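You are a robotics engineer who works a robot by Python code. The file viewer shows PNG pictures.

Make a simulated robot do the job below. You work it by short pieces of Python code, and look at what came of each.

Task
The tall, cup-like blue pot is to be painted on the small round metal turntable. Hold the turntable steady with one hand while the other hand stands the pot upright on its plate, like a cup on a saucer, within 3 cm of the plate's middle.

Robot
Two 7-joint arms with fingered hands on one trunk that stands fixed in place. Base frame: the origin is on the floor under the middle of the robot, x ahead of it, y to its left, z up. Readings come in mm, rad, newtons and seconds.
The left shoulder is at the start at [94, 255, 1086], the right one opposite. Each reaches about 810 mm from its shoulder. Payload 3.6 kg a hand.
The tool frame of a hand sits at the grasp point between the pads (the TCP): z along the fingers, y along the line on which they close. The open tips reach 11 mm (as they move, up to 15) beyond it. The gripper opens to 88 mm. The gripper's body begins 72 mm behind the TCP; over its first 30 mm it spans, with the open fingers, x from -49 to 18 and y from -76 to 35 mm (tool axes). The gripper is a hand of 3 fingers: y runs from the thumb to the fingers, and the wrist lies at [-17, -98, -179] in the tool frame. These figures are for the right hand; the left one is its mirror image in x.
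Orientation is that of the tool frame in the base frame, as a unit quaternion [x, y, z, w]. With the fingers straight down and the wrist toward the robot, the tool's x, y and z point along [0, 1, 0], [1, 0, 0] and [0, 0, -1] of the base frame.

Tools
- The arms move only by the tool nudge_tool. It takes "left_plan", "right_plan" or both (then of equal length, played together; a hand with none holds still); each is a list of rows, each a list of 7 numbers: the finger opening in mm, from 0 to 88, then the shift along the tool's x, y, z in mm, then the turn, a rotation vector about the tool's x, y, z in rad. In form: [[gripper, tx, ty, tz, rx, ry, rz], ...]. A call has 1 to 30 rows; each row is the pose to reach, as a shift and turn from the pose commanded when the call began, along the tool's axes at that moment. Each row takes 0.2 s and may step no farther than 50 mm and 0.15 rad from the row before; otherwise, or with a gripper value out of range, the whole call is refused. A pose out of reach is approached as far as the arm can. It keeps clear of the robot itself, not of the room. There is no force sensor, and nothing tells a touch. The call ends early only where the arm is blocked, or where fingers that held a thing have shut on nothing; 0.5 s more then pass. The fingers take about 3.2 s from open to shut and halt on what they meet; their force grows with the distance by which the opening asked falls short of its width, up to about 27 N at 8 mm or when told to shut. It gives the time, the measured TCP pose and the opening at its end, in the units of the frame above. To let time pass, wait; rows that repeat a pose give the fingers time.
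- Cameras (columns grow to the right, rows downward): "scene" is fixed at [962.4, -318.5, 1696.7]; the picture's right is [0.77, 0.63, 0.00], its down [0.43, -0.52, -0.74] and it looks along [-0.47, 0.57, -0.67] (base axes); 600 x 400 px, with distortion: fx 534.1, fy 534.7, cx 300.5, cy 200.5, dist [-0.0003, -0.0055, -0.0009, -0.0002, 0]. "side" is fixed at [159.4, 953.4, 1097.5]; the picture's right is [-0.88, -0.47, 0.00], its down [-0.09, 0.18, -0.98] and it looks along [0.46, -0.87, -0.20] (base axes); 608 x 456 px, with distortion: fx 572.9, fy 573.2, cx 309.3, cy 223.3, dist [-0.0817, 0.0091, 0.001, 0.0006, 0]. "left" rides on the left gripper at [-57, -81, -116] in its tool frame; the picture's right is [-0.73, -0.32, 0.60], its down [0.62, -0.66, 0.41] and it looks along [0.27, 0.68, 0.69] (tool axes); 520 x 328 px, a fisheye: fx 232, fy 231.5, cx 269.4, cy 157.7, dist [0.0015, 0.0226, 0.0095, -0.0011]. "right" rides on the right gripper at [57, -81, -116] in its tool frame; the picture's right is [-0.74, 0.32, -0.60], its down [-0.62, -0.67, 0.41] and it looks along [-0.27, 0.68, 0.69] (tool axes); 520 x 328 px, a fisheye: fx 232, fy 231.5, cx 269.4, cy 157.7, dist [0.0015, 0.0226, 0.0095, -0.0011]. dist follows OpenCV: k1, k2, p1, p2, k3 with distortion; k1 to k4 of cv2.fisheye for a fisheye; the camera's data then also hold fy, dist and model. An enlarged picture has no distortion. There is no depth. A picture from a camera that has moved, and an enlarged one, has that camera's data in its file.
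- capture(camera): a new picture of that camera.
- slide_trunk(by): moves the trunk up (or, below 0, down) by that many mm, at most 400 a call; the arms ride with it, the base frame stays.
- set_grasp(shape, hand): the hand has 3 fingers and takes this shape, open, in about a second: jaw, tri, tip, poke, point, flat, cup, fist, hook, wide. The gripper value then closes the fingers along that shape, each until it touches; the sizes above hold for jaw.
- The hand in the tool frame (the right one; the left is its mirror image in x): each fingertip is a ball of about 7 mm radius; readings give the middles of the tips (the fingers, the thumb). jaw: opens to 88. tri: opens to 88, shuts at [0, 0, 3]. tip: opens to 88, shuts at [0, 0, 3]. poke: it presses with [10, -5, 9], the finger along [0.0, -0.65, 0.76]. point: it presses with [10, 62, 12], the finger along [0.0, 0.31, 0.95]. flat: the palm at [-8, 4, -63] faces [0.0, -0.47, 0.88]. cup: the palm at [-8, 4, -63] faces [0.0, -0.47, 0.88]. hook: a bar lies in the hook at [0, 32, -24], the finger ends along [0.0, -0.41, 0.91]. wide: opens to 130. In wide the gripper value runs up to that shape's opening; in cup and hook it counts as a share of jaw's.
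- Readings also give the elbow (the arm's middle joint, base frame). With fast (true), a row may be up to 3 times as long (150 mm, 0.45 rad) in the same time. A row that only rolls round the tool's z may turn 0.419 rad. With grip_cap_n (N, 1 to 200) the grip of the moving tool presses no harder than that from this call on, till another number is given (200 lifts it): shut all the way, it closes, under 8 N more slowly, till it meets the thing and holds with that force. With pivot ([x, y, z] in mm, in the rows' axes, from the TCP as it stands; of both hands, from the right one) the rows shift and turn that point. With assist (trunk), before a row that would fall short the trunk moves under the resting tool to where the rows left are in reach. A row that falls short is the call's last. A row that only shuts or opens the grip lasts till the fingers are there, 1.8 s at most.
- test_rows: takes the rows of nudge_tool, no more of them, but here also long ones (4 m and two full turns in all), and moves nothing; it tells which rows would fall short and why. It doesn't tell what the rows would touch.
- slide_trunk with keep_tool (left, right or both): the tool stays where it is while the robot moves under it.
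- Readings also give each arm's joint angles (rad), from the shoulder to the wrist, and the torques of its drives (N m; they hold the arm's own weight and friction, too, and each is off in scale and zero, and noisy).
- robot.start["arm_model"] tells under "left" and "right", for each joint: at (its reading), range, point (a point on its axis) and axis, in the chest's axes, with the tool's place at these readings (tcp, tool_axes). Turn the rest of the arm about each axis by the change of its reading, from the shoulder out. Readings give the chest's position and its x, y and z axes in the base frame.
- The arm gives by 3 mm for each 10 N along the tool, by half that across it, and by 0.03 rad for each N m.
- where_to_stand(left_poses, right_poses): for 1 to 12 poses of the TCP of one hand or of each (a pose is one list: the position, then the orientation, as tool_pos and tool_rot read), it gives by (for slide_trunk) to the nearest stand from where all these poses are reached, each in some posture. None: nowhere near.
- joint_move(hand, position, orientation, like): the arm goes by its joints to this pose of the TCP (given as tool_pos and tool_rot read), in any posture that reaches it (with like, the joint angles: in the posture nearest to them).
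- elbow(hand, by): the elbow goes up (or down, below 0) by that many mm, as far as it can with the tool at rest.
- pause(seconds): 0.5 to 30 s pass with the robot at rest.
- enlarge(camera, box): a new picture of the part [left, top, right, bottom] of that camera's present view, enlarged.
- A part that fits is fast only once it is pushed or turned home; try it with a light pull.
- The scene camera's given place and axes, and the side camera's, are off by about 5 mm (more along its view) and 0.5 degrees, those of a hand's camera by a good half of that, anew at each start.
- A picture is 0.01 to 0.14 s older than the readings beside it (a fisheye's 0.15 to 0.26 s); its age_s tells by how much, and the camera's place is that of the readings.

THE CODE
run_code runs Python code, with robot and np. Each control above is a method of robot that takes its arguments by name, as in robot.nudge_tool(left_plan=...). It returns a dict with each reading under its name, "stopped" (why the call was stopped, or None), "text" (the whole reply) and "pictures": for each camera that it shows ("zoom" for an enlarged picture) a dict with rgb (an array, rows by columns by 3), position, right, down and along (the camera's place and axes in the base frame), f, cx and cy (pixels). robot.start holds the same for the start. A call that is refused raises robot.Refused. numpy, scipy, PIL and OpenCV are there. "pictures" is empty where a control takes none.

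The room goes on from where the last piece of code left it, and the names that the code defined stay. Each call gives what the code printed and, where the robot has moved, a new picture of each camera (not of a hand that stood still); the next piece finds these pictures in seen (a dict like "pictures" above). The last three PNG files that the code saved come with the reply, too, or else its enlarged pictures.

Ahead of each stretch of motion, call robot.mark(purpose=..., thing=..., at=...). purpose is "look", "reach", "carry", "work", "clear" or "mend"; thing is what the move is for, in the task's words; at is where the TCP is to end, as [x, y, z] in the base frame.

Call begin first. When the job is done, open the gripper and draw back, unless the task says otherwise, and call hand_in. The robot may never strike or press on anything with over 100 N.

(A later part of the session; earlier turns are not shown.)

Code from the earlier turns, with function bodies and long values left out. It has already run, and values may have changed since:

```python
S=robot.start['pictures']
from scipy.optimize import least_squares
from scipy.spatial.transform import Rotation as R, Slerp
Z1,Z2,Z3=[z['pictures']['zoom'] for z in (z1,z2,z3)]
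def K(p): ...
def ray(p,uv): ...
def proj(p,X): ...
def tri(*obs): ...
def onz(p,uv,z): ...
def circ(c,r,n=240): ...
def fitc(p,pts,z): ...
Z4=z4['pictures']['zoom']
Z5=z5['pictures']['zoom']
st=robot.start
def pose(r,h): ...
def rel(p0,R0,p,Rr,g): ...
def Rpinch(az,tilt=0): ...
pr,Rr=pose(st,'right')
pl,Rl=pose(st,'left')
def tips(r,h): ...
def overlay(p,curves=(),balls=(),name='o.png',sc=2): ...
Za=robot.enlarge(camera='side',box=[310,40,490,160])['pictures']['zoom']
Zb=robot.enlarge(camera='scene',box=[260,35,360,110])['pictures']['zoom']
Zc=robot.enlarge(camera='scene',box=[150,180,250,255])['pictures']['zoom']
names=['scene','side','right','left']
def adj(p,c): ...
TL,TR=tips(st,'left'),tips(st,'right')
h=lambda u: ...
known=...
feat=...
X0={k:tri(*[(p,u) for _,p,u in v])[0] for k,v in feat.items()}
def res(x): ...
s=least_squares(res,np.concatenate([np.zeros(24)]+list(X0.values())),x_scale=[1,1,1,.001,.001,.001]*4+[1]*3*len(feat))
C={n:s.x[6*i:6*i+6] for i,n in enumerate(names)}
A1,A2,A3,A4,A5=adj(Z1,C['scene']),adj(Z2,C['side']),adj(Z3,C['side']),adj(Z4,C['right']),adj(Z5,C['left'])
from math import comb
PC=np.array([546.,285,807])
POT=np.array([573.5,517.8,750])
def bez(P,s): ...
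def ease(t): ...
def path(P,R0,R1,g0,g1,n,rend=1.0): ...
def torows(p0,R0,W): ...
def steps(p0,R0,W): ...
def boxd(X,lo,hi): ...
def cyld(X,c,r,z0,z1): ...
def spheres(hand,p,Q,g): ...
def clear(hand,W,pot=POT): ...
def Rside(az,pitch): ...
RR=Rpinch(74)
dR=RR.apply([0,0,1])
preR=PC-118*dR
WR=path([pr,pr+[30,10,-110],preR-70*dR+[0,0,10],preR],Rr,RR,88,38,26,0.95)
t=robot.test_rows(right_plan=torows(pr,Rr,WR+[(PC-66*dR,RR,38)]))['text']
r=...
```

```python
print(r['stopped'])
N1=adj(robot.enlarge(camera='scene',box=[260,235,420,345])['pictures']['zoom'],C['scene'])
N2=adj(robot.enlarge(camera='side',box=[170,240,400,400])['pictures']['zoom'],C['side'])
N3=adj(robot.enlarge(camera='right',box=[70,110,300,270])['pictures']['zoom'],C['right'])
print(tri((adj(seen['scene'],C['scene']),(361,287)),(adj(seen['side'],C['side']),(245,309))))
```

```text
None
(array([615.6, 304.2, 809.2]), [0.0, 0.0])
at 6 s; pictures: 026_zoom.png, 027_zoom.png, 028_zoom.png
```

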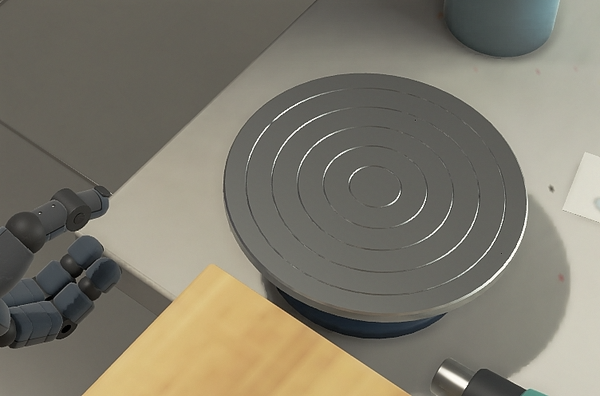

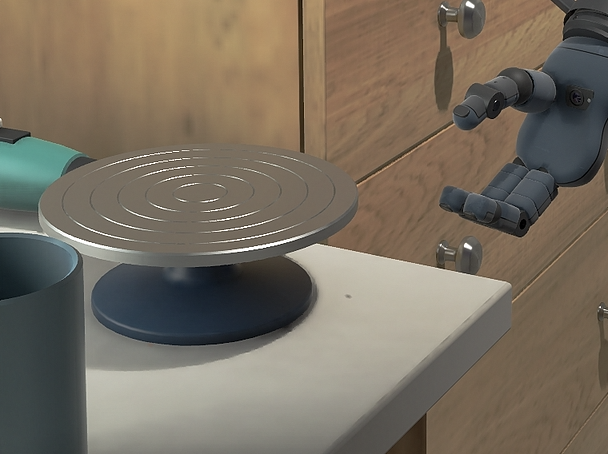

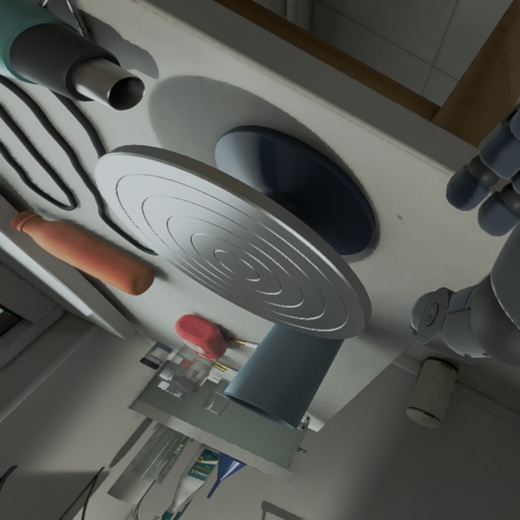

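```python
print(tri((N1,(375,186.5)),(N2,(202.5,193))),tri((N1,(375,186.5)),(N2,(202.5,193)),(N3,(248,268))))
for z in (809,811):
  print(z,'scene',fitc(N1,[(223,188),(365,73),(527,200),(380,309)],z),'side',fitc(N2,[(39,203),(205,144),(357,193),(200,254)],z),'hand',fitc(N3,[(96,170),(130,153),(200,172),(270,213),(335,275),(364,320),(335,339),(270,323),(200,285),(130,227)],z))
p,Q=pose(r,'right')
def ontool(cam,uv,x):
    o,d=ray(cam,uv);o=Q.inv().apply(o-p);d=Q.inv().apply(d);return (o+d*(x-o[0])/d[0]).round(1)
print('knuckle',ontool(N2,(523,224),-20),ontool(N1,(66,328),20),'low',ontool(N2,(521,237),-20))
PC=np.array([616.,304,806.5])
cR=(preR.copy(),RR)
for az in (50,55,60,65):
  for tilt in (0,8):
    Qt=Rpinch(az,tilt);d=Rpinch(az).apply([0,0,1])
    W=path([cR[0],cR[0]+[20,12,0],PC-110*d,PC-69*d],RR,Qt,38,32,9,0.8)
    print(az,tilt,robot.test_rows(right_plan=torows(*cR,W))['text'].split('\n')[0],clear('right',W))
overlay(N2,curves=[circ([616,304,810.5],87.5),circ([616,304,802.5],87.5),circ([616,304,750],62)],balls=list(tips(r,'right')),name='a.png')
overlay(N3,curves=[circ([616,304,810.5],87.5),circ([616,304,802.5],87.5),circ([616,304,750],62)],balls=list(tips(r,'right')),name='b.png')
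```

```text
(array([615.5, 302.8, 810.7]), [0.6, 0.6]) (array([614.9, 303.2, 809.8]), [0.9, 1.0, 1.2])
809 scene (array([614.1, 305.3,  87.2]), np.float64(1.0)) side (array([618.5, 300.1,  88. ]), np.float64(0.1)) hand (array([622.8, 308.4,  90.8]), np.float64(3.8))
811 scene (array([614.9, 303.9,  87. ]), np.float64(0.9)) side (array([615.4, 304.6,  87.4]), np.float64(0.1)) hand (array([620.6, 301.8,  88.5]), np.float64(3.7))
knuckle [-20.   45.4 -27.1] [ 20.   42.1 -31.2] low [-20.   53.3 -25.3]
50 0 right hand would fall short: row 5, 6, 7, 8, 9 (row 5: the arm would meet the robot's body; short by 12.0 mm and 0.052 rad; another posture of the arm reaches the last pose; with assist the robot looks for a place from which the rows are in reach) {'table': 9.5, 'dresser': 34.3, 'plate': 10.5, 'pot': 211.5}
50 8 right hand would fall short: row 5, 6, 7, 8, 9 (row 5: the arm would meet the robot's body; short by 15.0 mm and 0.07 rad; another posture of the arm reaches the last pose; with assist the robot looks for a place from which the rows are in reach) {'table': 14.7, 'dresser': 27.4, 'plate': 10.0, 'pot': 214.1}
55 0 right hand would fall short: row 6, 7, 8, 9 (row 6: the arm would meet the robot's body; short by 12.0 mm and 0.035 rad; another posture of the arm reaches the last pose; with assist the robot looks for a place from which the rows are in reach) {'table': 9.5, 'dresser': 18.4, 'plate': 10.5, 'pot': 215.7}
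55 8 right hand would fall short: row 6, 7, 8, 9 (row 6: the arm would meet the robot's body; short by 18.0 mm and 0.052 rad; another posture of the arm reaches the last pose; with assist the robot looks for a place from which the rows are in reach) {'table': 15.0, 'dresser': 11.7, 'plate': 10.0, 'pot': 218.3}
60 0 every row is in reach {'table': 9.5, 'dresser': 2.1, 'plate': 10.5, 'pot': 219.5}
60 8 every row is in reach {'table': 15.0, 'dresser': -4.0, 'plate': 10.0, 'pot': 222.3}
65 0 every row is in reach {'table': 9.5, 'dresser': -14.5, 'plate': 10.5, 'pot': 222.9}
65 8 every row is in reach {'table': 15.0, 'dresser': -19.7, 'plate': 10.0, 'pot': 225.6}
at 6 s; pictures: scene, side, a.png, b.png
```

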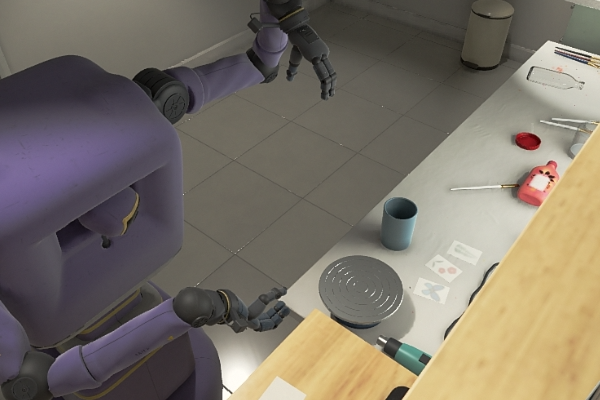

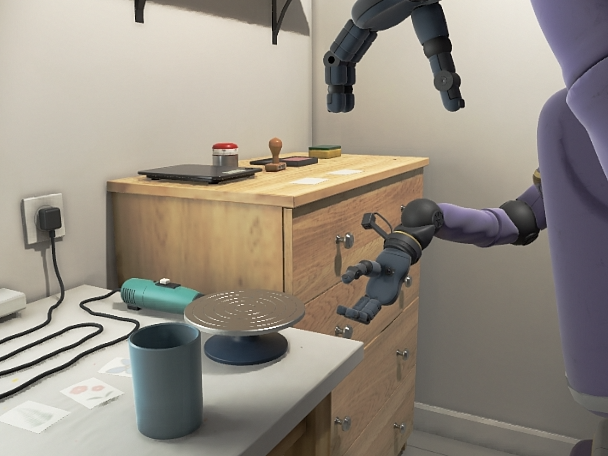

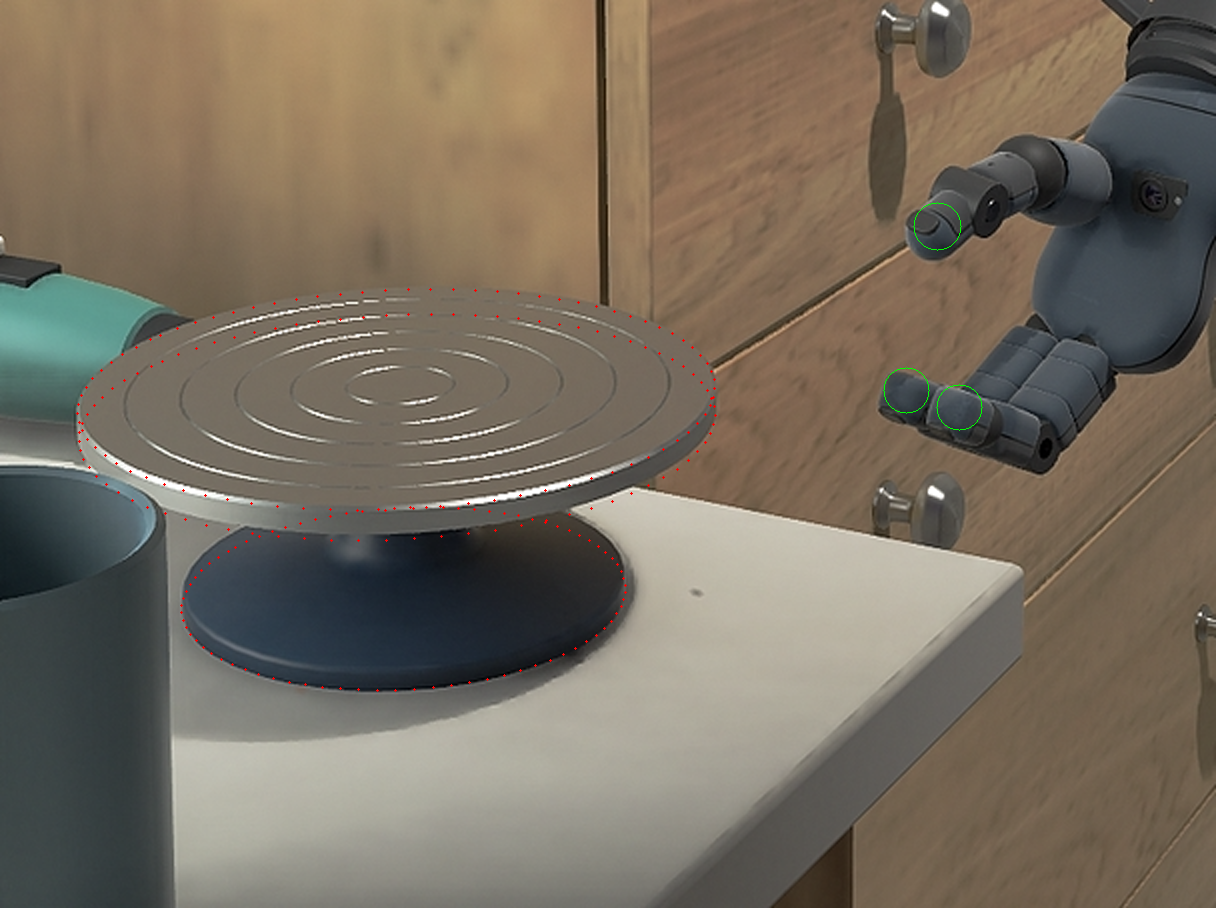

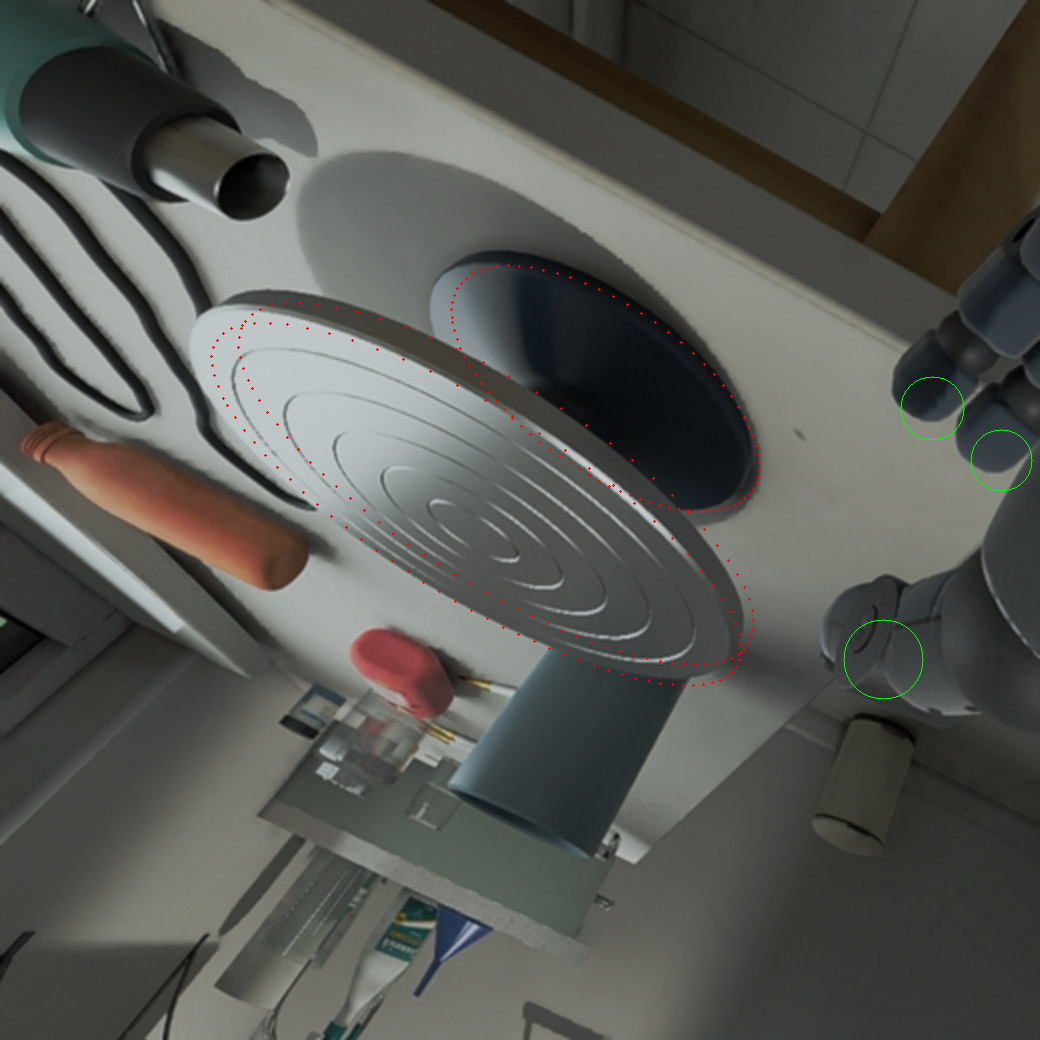

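```python
PC=np.array([615.5,303.3,808])
def clear(hand,W,pot=POT):
    o={}
    for p,Q,g in W:
        X,r_=spheres(hand,p,Q,g)
        X=np.vstack([X,p+Q.apply([[10,43,-27],[-10,43,-27]])]);r_=np.r_[r_,9,9]
        for k,d in dict(table=boxd(X,[468,202,720],[1050,1830,750]),dresser=boxd(X,[632,-730,0],[1050,124,948]),knob=boxd(X,[610,-100,815],[650,-55,855]),plate=cyld(X,PC,88,804,811),pot=cyld(X,pot,38.5,pot[2],pot[2]+105)).items():
            o[k]=min(o.get(k,1e9),round(float((d-r_).min()),1))
    return o
for az,ra in ((58,58),(60,52),(60,56),(62,45),(62,50),(65,45),(65,50),(68,42)):
    Qt=Rpinch(az,10);d=Rpinch(ra).apply([0,0,1])
    W=path([cR[0],cR[0]+[20,15,0],PC-110*d,PC-69*d],RR,Qt,38,28,9,0.7)
    print(az,ra,robot.test_rows(right_plan=torows(*cR,W))['text'].split('\n')[0][:130],clear('right',W))
```

```text
58 58 right hand would fall short: row 6, 7, 8, 9 (row 6: the arm would meet the robot's body; short by 15.0 mm and 0.035 rad; another p {'table': 11.3, 'dresser': 28.1, 'knob': 99.9, 'plate': 9.2, 'pot': 221.8}
60 52 right hand would fall short: row 6, 7, 8, 9 (row 6: the arm would meet the robot's body; short by 6.0 mm and 0.017 rad; another po {'table': 11.2, 'dresser': 30.5, 'knob': 99.8, 'plate': 9.2, 'pot': 217.5}
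60 56 right hand would fall short: row 7, 8, 9 (row 7: the arm would meet the robot's body; short by 15.0 mm and 0.0 rad; another postur {'table': 11.3, 'dresser': 26.2, 'knob': 99.8, 'plate': 9.2, 'pot': 220.4}
62 45 right hand would fall short: row 7, 8, 9 (row 7: the arm would meet the robot's body; short by 14.0 mm and 0.0 rad; another postur {'table': 11.1, 'dresser': 33.9, 'knob': 99.8, 'plate': 9.2, 'pot': 211.9}
62 50 every row is in reach {'table': 11.2, 'dresser': 28.6, 'knob': 99.7, 'plate': 9.2, 'pot': 215.9}
65 45 every row is in reach {'table': 11.1, 'dresser': 28.1, 'knob': 99.6, 'plate': 9.2, 'pot': 211.7}
65 50 every row is in reach {'table': 11.3, 'dresser': 22.8, 'knob': 99.6, 'plate': 9.2, 'pot': 215.8}
68 42 every row is in reach {'table': 11.1, 'dresser': 25.8, 'knob': 99.5, 'plate': 9.2, 'pot': 209.1}
at 6 s; pictures: scene, side
```

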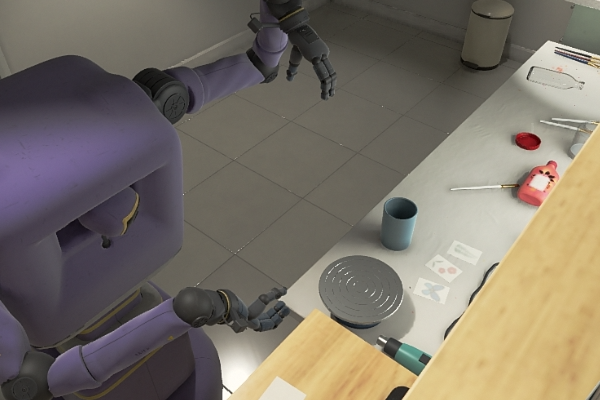

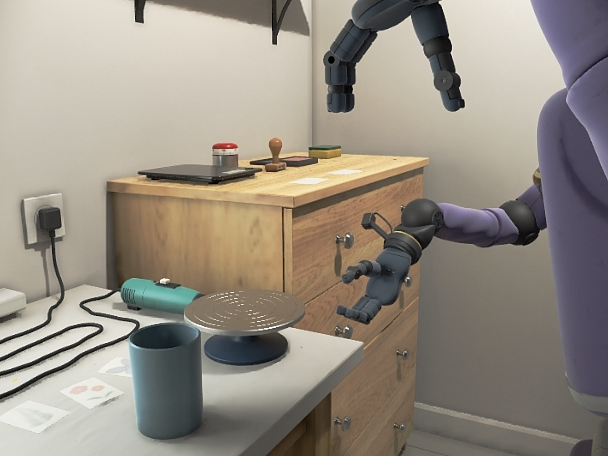

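```python
Qt=Rpinch(65,10);dR=Rpinch(48).apply([0,0,1]);gR=PC-70*dR
W=path([cR[0],cR[0]+[20,15,1],PC-110*dR,gR],RR,Qt,38,28,10,0.7)
t=robot.test_rows(right_plan=torows(*cR,W))['text'];print(t,clear('right',W),steps(*cR,W))
if t.startswith('every row'):
    robot.mark(purpose='reach',thing='small round metal turntable',at=[float(v) for v in gR])
    r=robot.nudge_tool(right_plan=torows(*cR,W));print(r['text'],gR,Qt.as_quat())
    cR=(gR.copy(),Qt)
    print(tips(r,'right'))
    N2=adj(robot.enlarge(camera='side',box=[225,260,375,372])['pictures']['zoom'],C['side'])
    N1=adj(robot.enlarge(camera='scene',box=[260,235,420,345])['pictures']['zoom'],C['scene'])
    cs=[circ([*PC[:2],810.5],87.5),circ([*PC[:2],804],87.5)]
    overlay(N2,curves=cs,balls=list(tips(r,'right')),name='a.png');overlay(N1,curves=cs,balls=list(tips(r,'right')),name='b.png')
```

```text
every row is in reach
right fingertips at the last pose, as now bent (base frame): [[575.0, 245.0, 785.0], [557.0, 254.0, 785.0], [570.0, 257.0, 837.0]] {'table': 11.3, 'dresser': 25.4, 'knob': 99.3, 'plate': 9.2, 'pot': 214.9} (np.float64(15.1), 0.05)
time_s: 8.7
left_tool_pos: [334.6, 473.8, 1103.7]
left_tool_rot: [0.707, 0.707, -0.001, 0.0]
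left_width: 88.0
left_shape: jaw
left_fingertips: [[-10.1, 51.2, 3.0], [9.8, 51.6, 3.2], [0.0, -51.2, 1.1]]
left_joint angles: [0.147, 1.337, 1.1, 2.149, 1.634, -1.997, 0.405]
left_joint torques: [3.59, 11.91, 3.77, -0.19, -0.03, 0.33, 0.11]
left_elbow: [107.2, 563.1, 1039.6]
right_tool_pos: [566.1, 249.0, 811.4]
right_tool_rot: [0.747, -0.165, 0.141, -0.628]
right_width: 29.0
right_shape: jaw
right_fingertips: [[9.8, 20.3, 3.0], [-9.6, 21.0, 2.8], [0.5, -21.9, 1.8]]
right_joint angles: [1.038, -0.34, -0.974, 1.033, 0.607, -1.019, 3.021]
right_joint torques: [11.3, -6.28, 1.98, 4.49, 0.05, 0.58, -0.16]
right_elbow: [319.9, -127.8, 906.1]
right joints allow a turn about the tool's z of: [1.047, -1.745]
trunk travel left (down, up): [-231.0, 526.0]
chest position: [76.8, 0.8, 1088.2]
chest axes: [[0.9807, -0.0004, -0.1955], [0.0, 1.0, -0.0019], [0.1955, 0.0019, 0.9807]] [568.66085755 251.27986222 808.        ] [ 0.74788613 -0.16580236  0.1391247  -0.62755098]
[[574.8207595  244.34893272 790.91962093]
 [557.11715359 252.28312705 790.19788814]
 [568.82638522 253.81822843 832.67090732]]
at 9 s; pictures: scene, right, side, a.png, b.png
```

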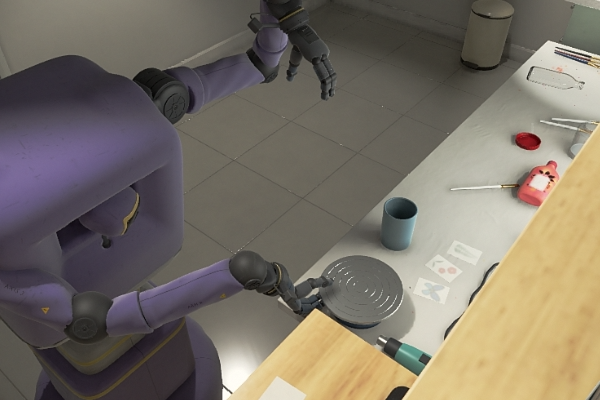

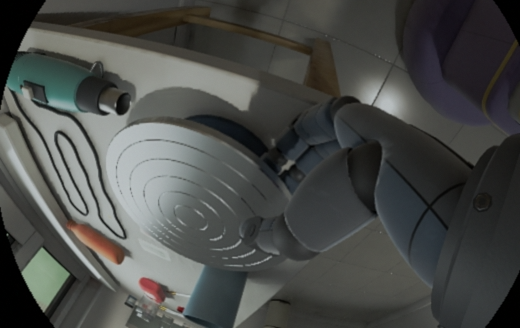

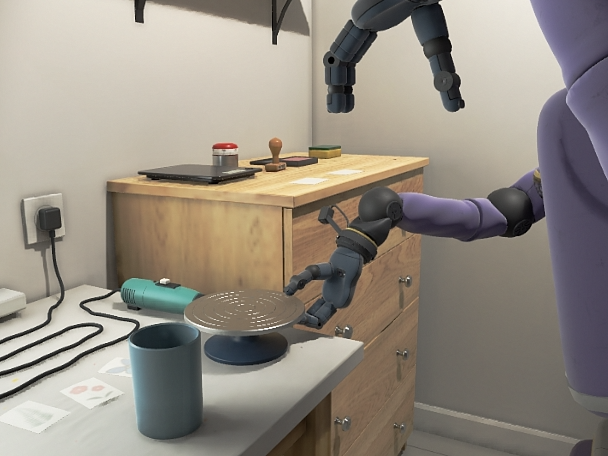

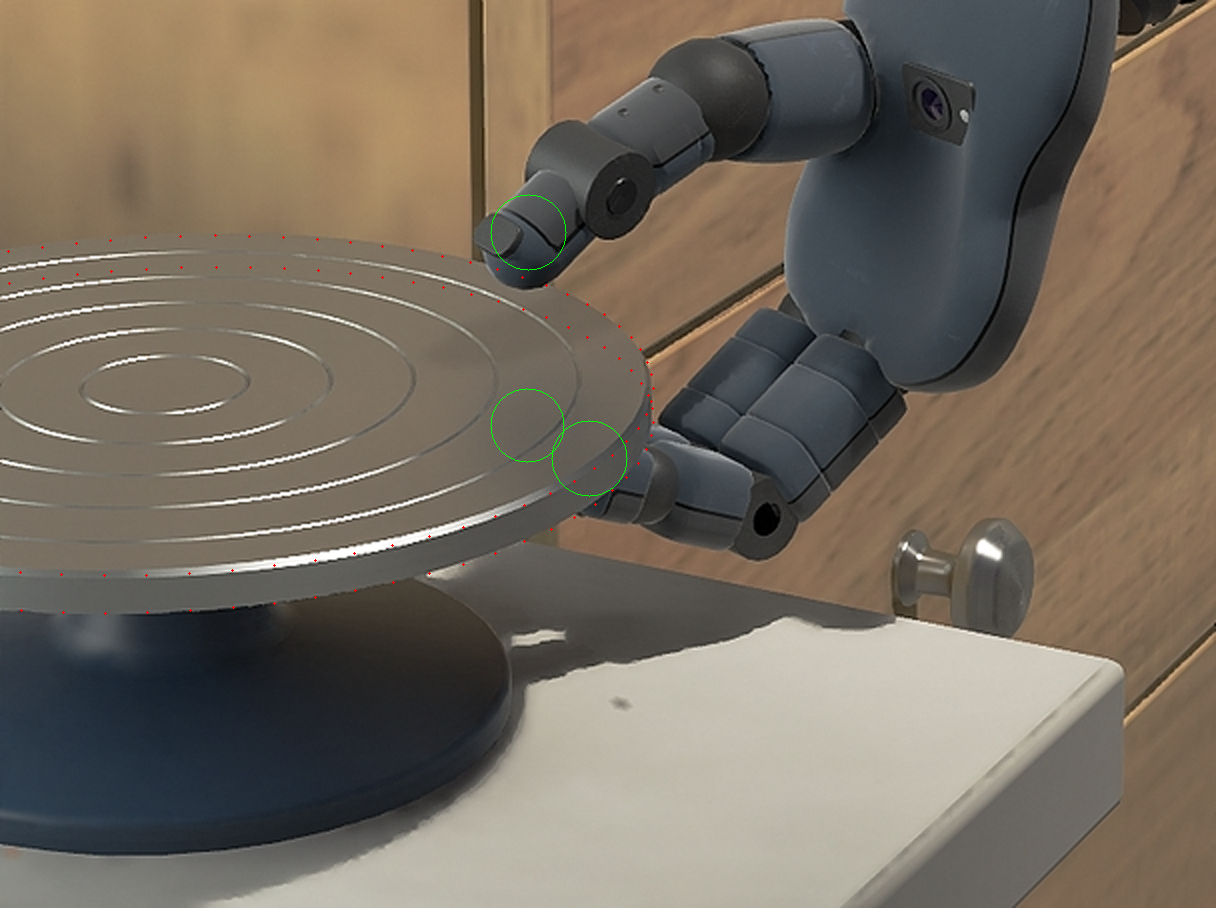

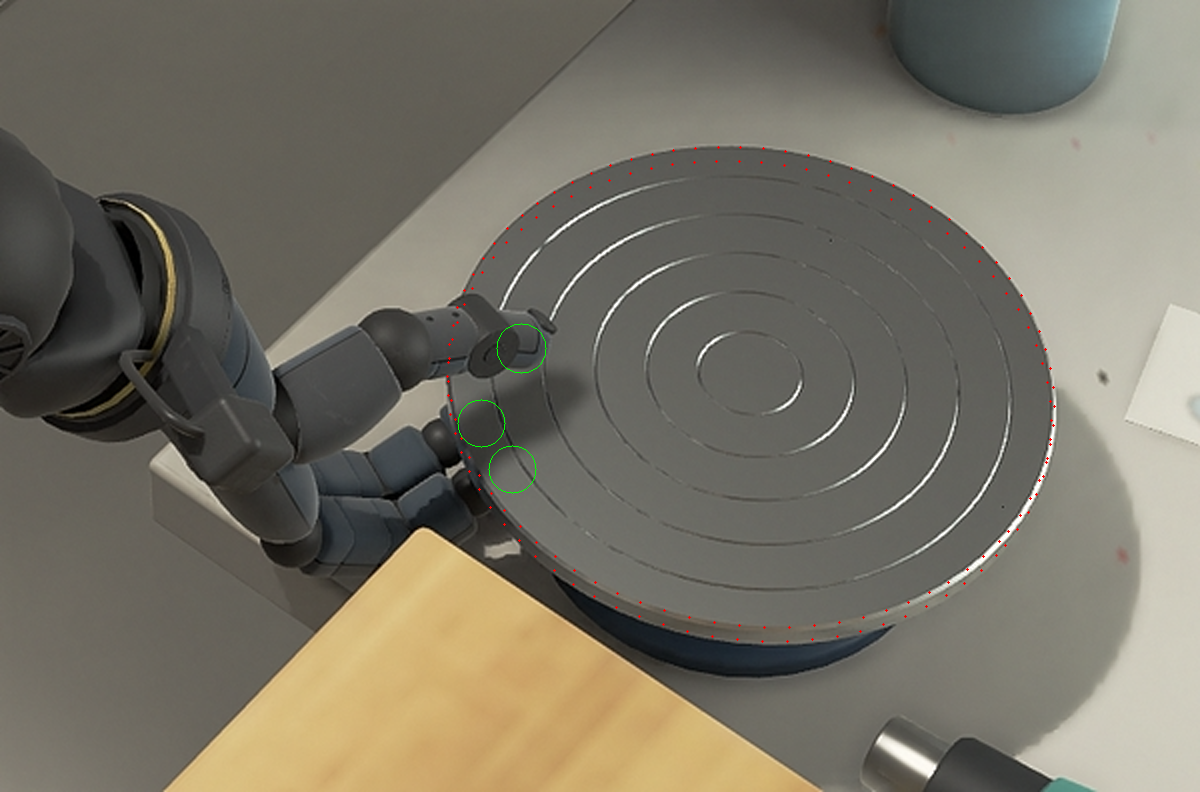

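```python
g2=cR[0]+4*dR+[0,0,-3.6]
W=[((cR[0]+g2)/2,Qt,24),(g2,Qt,19),(g2,Qt,0)]
robot.mark(purpose='work',thing='small round metal turntable',at=[float(v) for v in gR])
r=robot.nudge_tool(right_plan=torows(*cR,W),grip_cap_n=10);print(r['text'],r['stopped'])
cR=(g2.copy(),Qt)
print(tips(r,'right'))
N2=adj(robot.enlarge(camera='side',box=[180,255,375,400])['pictures']['zoom'],C['side'])
N1=adj(robot.enlarge(camera='scene',box=[260,185,440,345])['pictures']['zoom'],C['scene'])
cs=[circ([*PC[:2],810.5],87.5),circ([*PC[:2],804],87.5),circ([*PC[:2],750],62),circ(POT+[0,0,104.5],38.3)]
overlay(N2,curves=cs,balls=list(tips(r,'right')),name='a.png');overlay(N1,curves=cs,balls=list(tips(r,'right')),name='b.png')
```

```text
time_s: 10.8
left_tool_pos: [334.5, 473.9, 1103.8]
left_tool_rot: [0.707, 0.707, -0.001, 0.0]
left_width: 88.0
left_shape: jaw
left_fingertips: [[-10.1, 51.2, 3.0], [9.8, 51.6, 3.2], [0.0, -51.2, 1.1]]
left_joint angles: [0.147, 1.335, 1.098, 2.15, 1.632, -1.995, 0.403]
left_joint torques: [3.39, 11.56, 3.47, 0.14, -0.03, 0.44, 0.09]
left_elbow: [107.2, 563.1, 1039.6]
right_tool_pos: [568.9, 253.5, 807.5]
right_tool_rot: [0.747, -0.165, 0.141, -0.628]
right_width: 7.8
right_shape: jaw
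right_fingertips: [[9.6, 9.4, 3.6], [-10.0, 9.6, 2.8], [0.2, -11.1, 2.5]]
right_joint angles: [1.061, -0.349, -0.997, 0.983, 0.637, -0.983, 3.019]
right_joint torques: [11.74, -6.88, 2.08, 4.07, 0.04, 0.41, -0.11]
right_elbow: [320.4, -127.0, 915.1]
right joints allow a turn about the tool's z of: [0.873, -1.571]
trunk travel left (down, up): [-231.0, 526.0]
chest position: [77.1, 2.5, 1088.9]
chest axes: [[0.9808, -0.0004, -0.1948], [0.0, 1.0, -0.002], [0.1948, 0.0019, 0.9808]] None
[[578.44746528 251.17330252 797.65559115]
 [560.34657353 258.73515081 797.52843585]
 [570.89728844 257.38119738 818.0093837 ]]
at 11 s; pictures: scene, right, side, a.png, b.png
```

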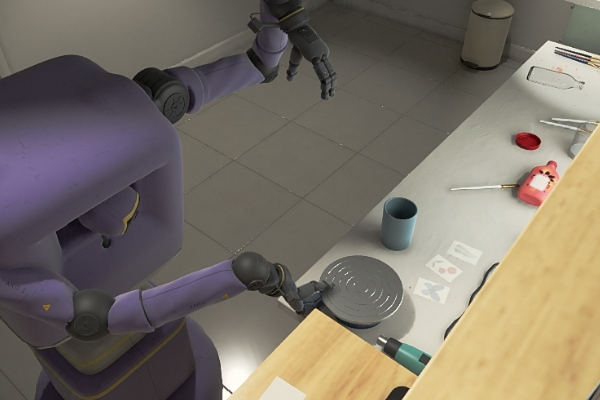

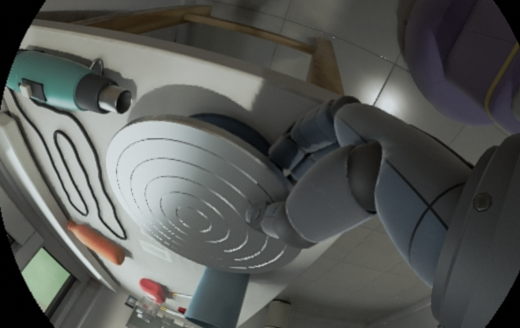

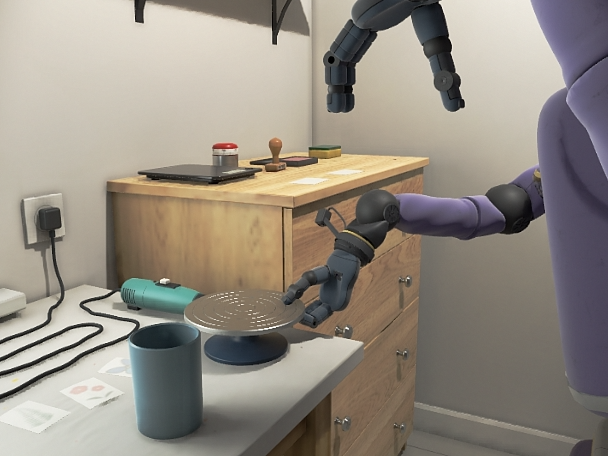

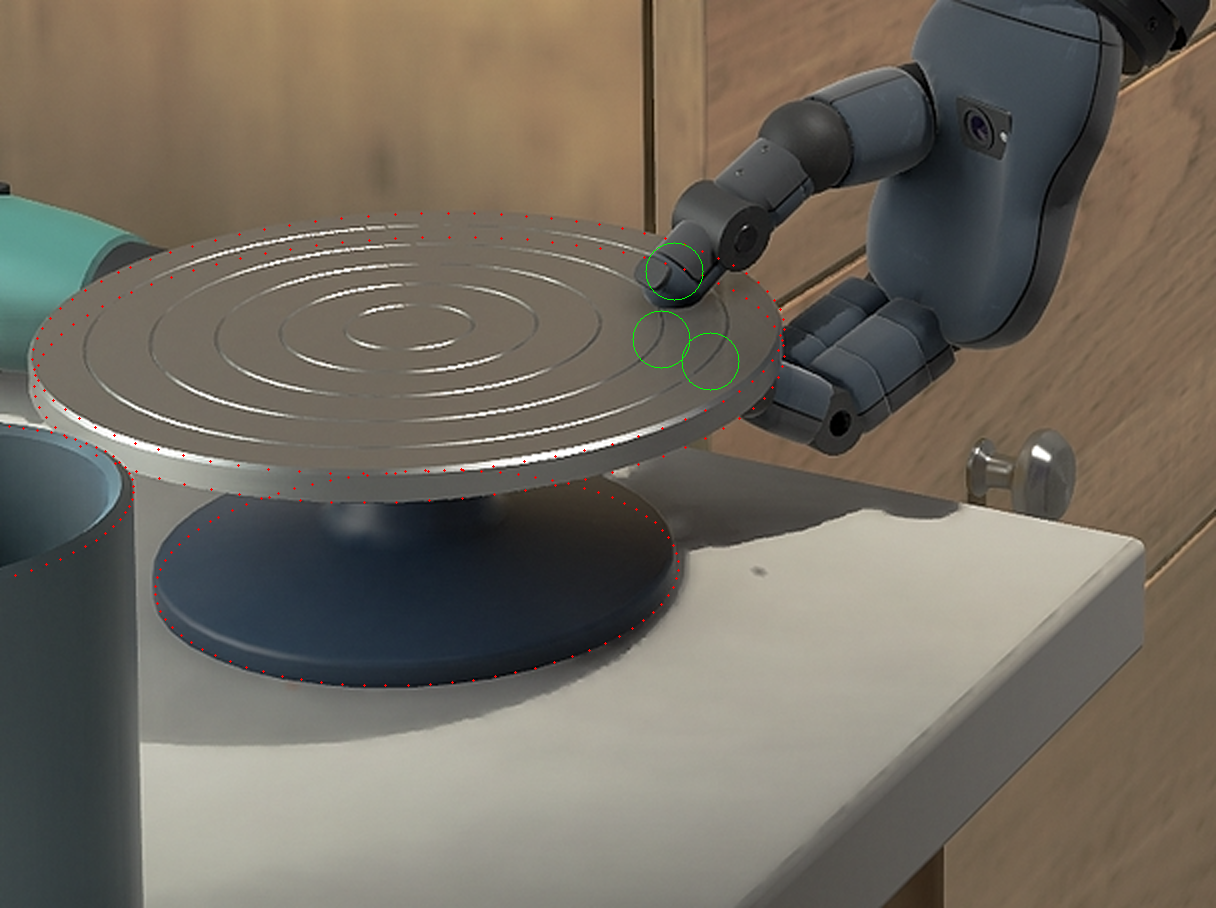

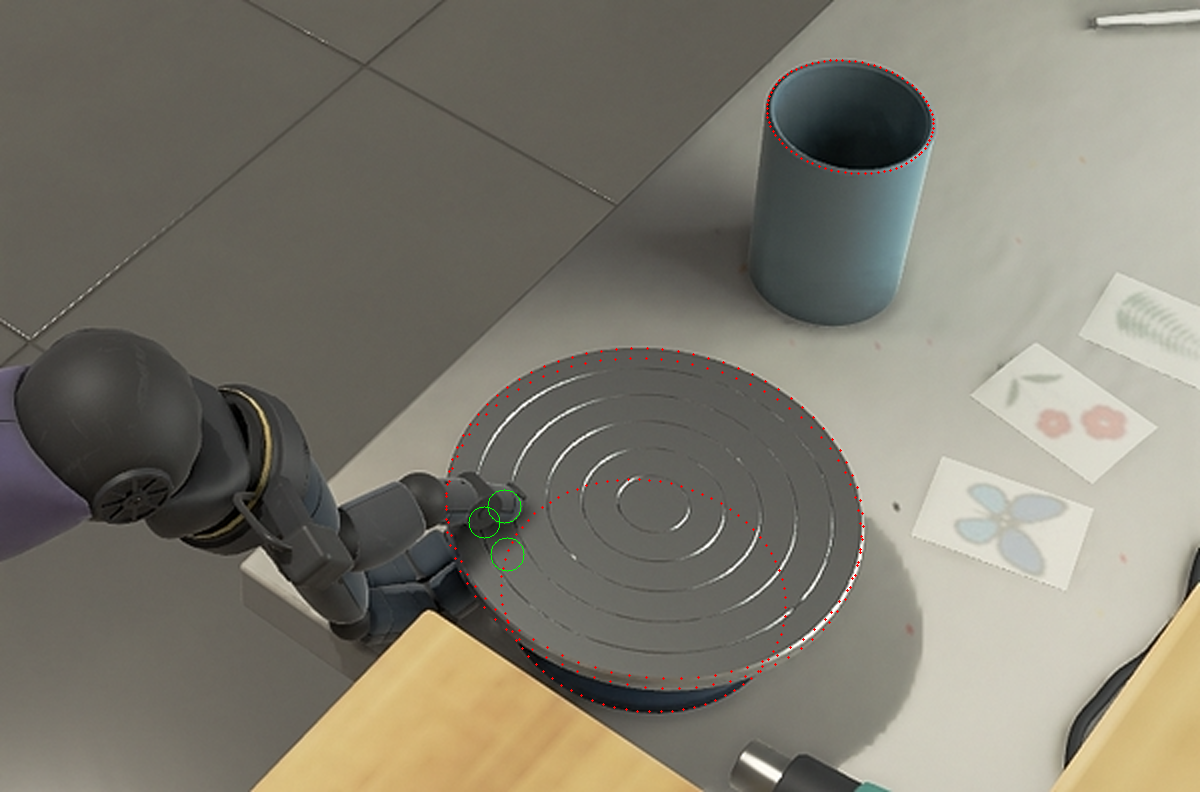

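```python
QL=Rside(-45,15);dL=QL.apply([0,0,1]);hL=Rside(-45,0).apply([0,0,1])
gL=POT+[0,0,68]+3*hL
preL=gL-72*dL
WL=path([pl,pl+[40,70,-80],preL-70*dL+[0,0,15],preL],Rl,QL,88,88,18,0.95)
placeL=np.array([*PC[:2],810.5+68])+3*hL
t=robot.test_rows(left_plan=torows(pl,Rl,WL+[(gL,QL,88),(gL+[0,-30,90],QL,88),(placeL+[0,0,25],QL,88),(placeL,QL,88),(placeL-120*dL,QL,88)]))['text']
print(t,steps(pl,Rl,WL),clear('left',WL))
XL,rl=spheres('left',placeL,QL,88);XR,rr=spheres('right',*pose(r,'right'),8)
print((np.linalg.norm(XL[:,None]-XR[None],axis=2)-rl[:,None]-rr[None]).min())
if t.startswith('every row'):
    robot.mark(purpose='reach',thing='blue pot',at=[float(v) for v in gL])
    r=robot.nudge_tool(left_plan=torows(pl,Rl,WL));print(r['text'],r['stopped'],preL,QL.as_quat())
    cL=(preL.copy(),QL)
    cs=[circ([*PC[:2],810.5],87.5),circ(POT,37),circ(POT+[0,0,104.5],38.3)]
    N2=adj(robot.enlarge(camera='side',box=[90,280,330,455])['pictures']['zoom'],C['side'])
    N1=adj(robot.enlarge(camera='scene',box=[310,150,460,260])['pictures']['zoom'],C['scene'])
    overlay(N2,curves=cs,balls=list(tips(r,'left')),name='a.png');overlay(N1,curves=cs,balls=list(tips(r,'left')),name='b.png')
    overlay(adj(robot.capture(camera='left')['pictures']['left'],C['left']),curves=cs,balls=list(tips(r,'left')),name='c.png')
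```

```text
every row is in reach
left fingertips at the last pose, as now bent (base frame): [[575.0, 414.0, 921.0], [571.0, 417.0, 902.0], [500.0, 345.0, 912.0]] (np.float64(34.1), 0.131) {'table': 62.1, 'dresser': 419.1, 'knob': 586.3, 'plate': 161.9, 'pot': 33.1}
45.63020233146507
time_s: 15.5
left_tool_pos: [524.9, 563.3, 838.4]
left_tool_rot: [0.304, 0.733, -0.234, 0.561]
left_width: 88.0
left_shape: jaw
left_fingertips: [[-10.1, 51.2, 3.0], [9.8, 51.6, 3.2], [0.0, -51.2, 1.1]]
left_joint angles: [0.267, 0.456, 0.801, 1.48, 1.395, -1.031, 0.319]
left_joint torques: [5.57, 9.26, 2.08, 5.42, 0.61, 0.3, 0.02]
left_elbow: [136.4, 410.0, 817.9]
right_tool_pos: [568.8, 253.5, 807.4]
right_tool_rot: [0.747, -0.166, 0.141, -0.629]
right_width: 7.9
right_shape: jaw
right_fingertips: [[9.6, 9.4, 3.6], [-10.0, 9.6, 2.8], [0.2, -11.1, 2.5]]
right_joint angles: [1.061, -0.351, -0.998, 0.981, 0.637, -0.983, 3.019]
right_joint torques: [11.31, -6.41, 1.94, 3.95, 0.01, 0.4, -0.16]
right_elbow: [320.4, -127.0, 915.1]
left joints allow a turn about the tool's z of: [1.222, -2.269]
trunk travel left (down, up): [-231.0, 526.0]
chest position: [77.2, 2.3, 1089.1]
chest axes: [[0.9809, -0.0004, -0.1947], [0.0, 1.0, -0.0018], [0.1947, 0.0018, 0.9809]] None [526.44440581 564.85559419 836.63497125] [ 0.30360318  0.73296291 -0.23296291  0.56242222]
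at 15 s; pictures: scene, left, side, a.png, b.png, c.png
```

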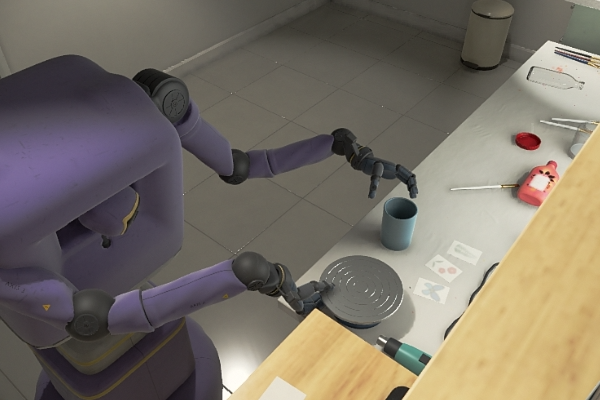

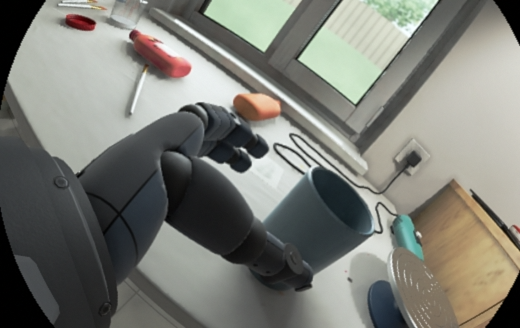

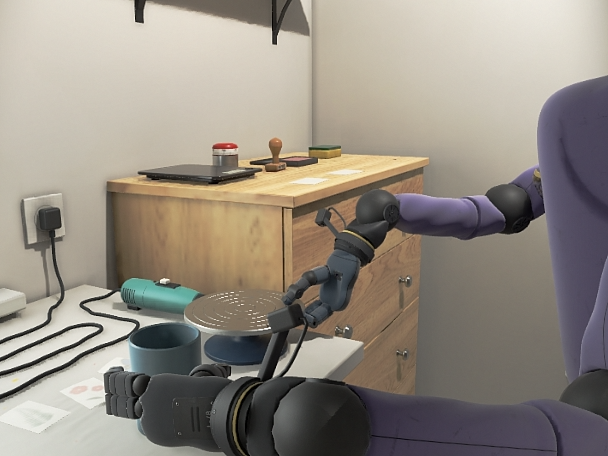

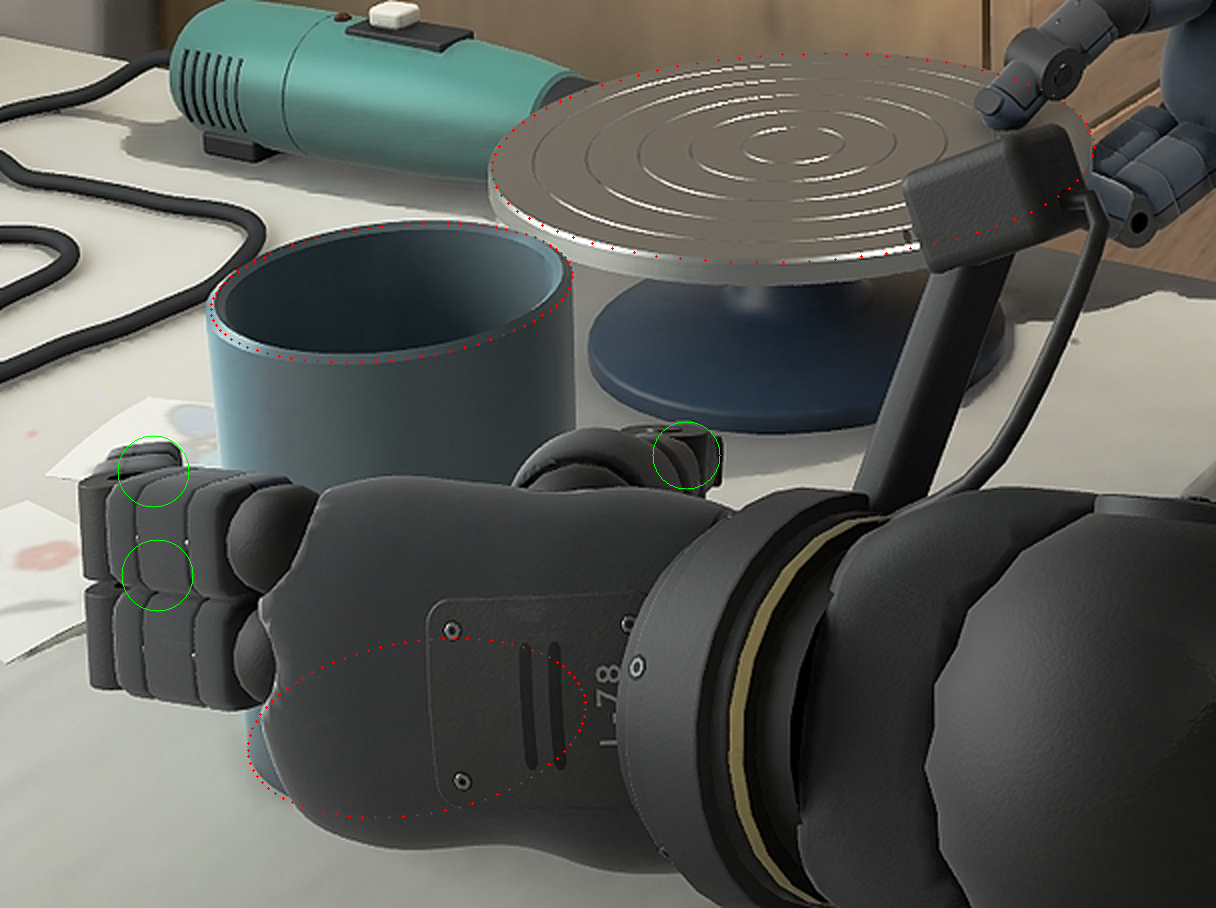

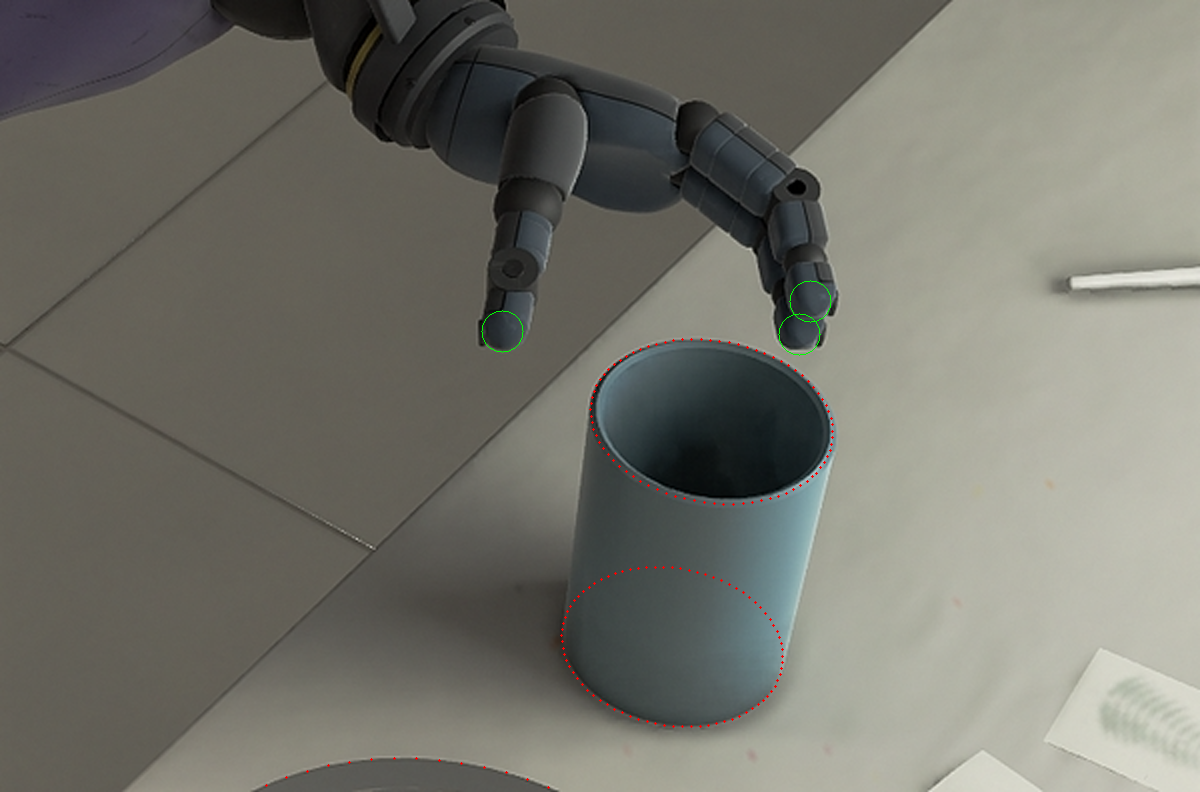

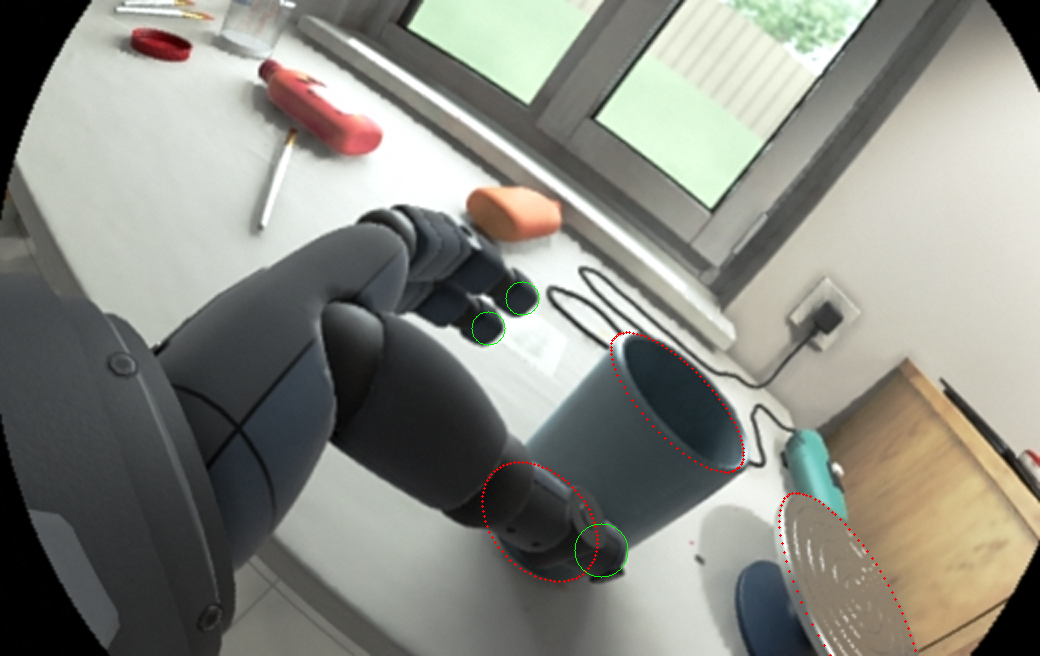

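```python
yL=QL.apply([0,1,0])
g=gL+1.4*yL
W=path([cL[0],cL[0]+30*dL+1.4*yL,g],QL,QL,88,88,7)+[(g,QL,60)]
robot.mark(purpose='reach',thing='blue pot',at=[float(v) for v in gL])
r=robot.nudge_tool(left_plan=torows(*cL,W),grip_cap_n=18);print(r['text'],r['stopped'])
cL=(g.copy(),QL)
def views(r,cs,sb=[90,240,350,435],cb=[290,150,470,330]):
    global N1,N2,N3
    N2=adj(robot.enlarge(camera='side',box=sb)['pictures']['zoom'],C['side'])
    N1=adj(robot.enlarge(camera='scene',box=cb)['pictures']['zoom'],C['scene'])
    N3=adj(robot.capture(camera='left')['pictures']['left'],C['left'])
    for n,f in ((N2,'a.png'),(N1,'b.png'),(N3,'c.png')): overlay(n,curves=cs,balls=list(tips(r,'left')),name=f)
views(r,cs)
```

```text
time_s: 18.2
left_tool_pos: [576.0, 515.3, 820.9]
left_tool_rot: [0.305, 0.733, -0.234, 0.562]
left_width: 76.6
left_shape: jaw
left_fingertips: [[-9.8, 45.1, 3.5], [10.1, 45.0, 5.0], [0.4, -40.4, 4.4]]
left_joint angles: [0.349, 0.375, 0.668, 1.47, 1.285, -0.922, 0.335]
left_joint torques: [7.43, 8.22, 1.64, 5.06, 0.57, 0.41, 0.05]
left_elbow: [161.9, 384.6, 809.2]
right_tool_pos: [568.7, 253.3, 807.4]
right_tool_rot: [0.747, -0.166, 0.14, -0.628]
right_width: 6.5
right_shape: jaw
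right_fingertips: [[9.6, 9.4, 3.6], [-10.0, 9.6, 2.8], [0.2, -11.1, 2.5]]
right_joint angles: [1.061, -0.351, -0.998, 0.981, 0.637, -0.983, 3.021]
right_joint torques: [11.05, -6.0, 1.85, 4.4, -0.04, 0.39, -0.11]
right_elbow: [320.4, -127.0, 915.1]
left joints allow a turn about the tool's z of: [1.222, -2.269]
trunk travel left (down, up): [-231.0, 526.0]
chest position: [76.7, 1.6, 1089.4]
chest axes: [[0.9808, -0.0003, -0.1948], [0.0, 1.0, -0.0016], [0.1948, 0.0015, 0.9808]] None
at 18 s; pictures: scene, left, side, a.png, b.png, c.png
```

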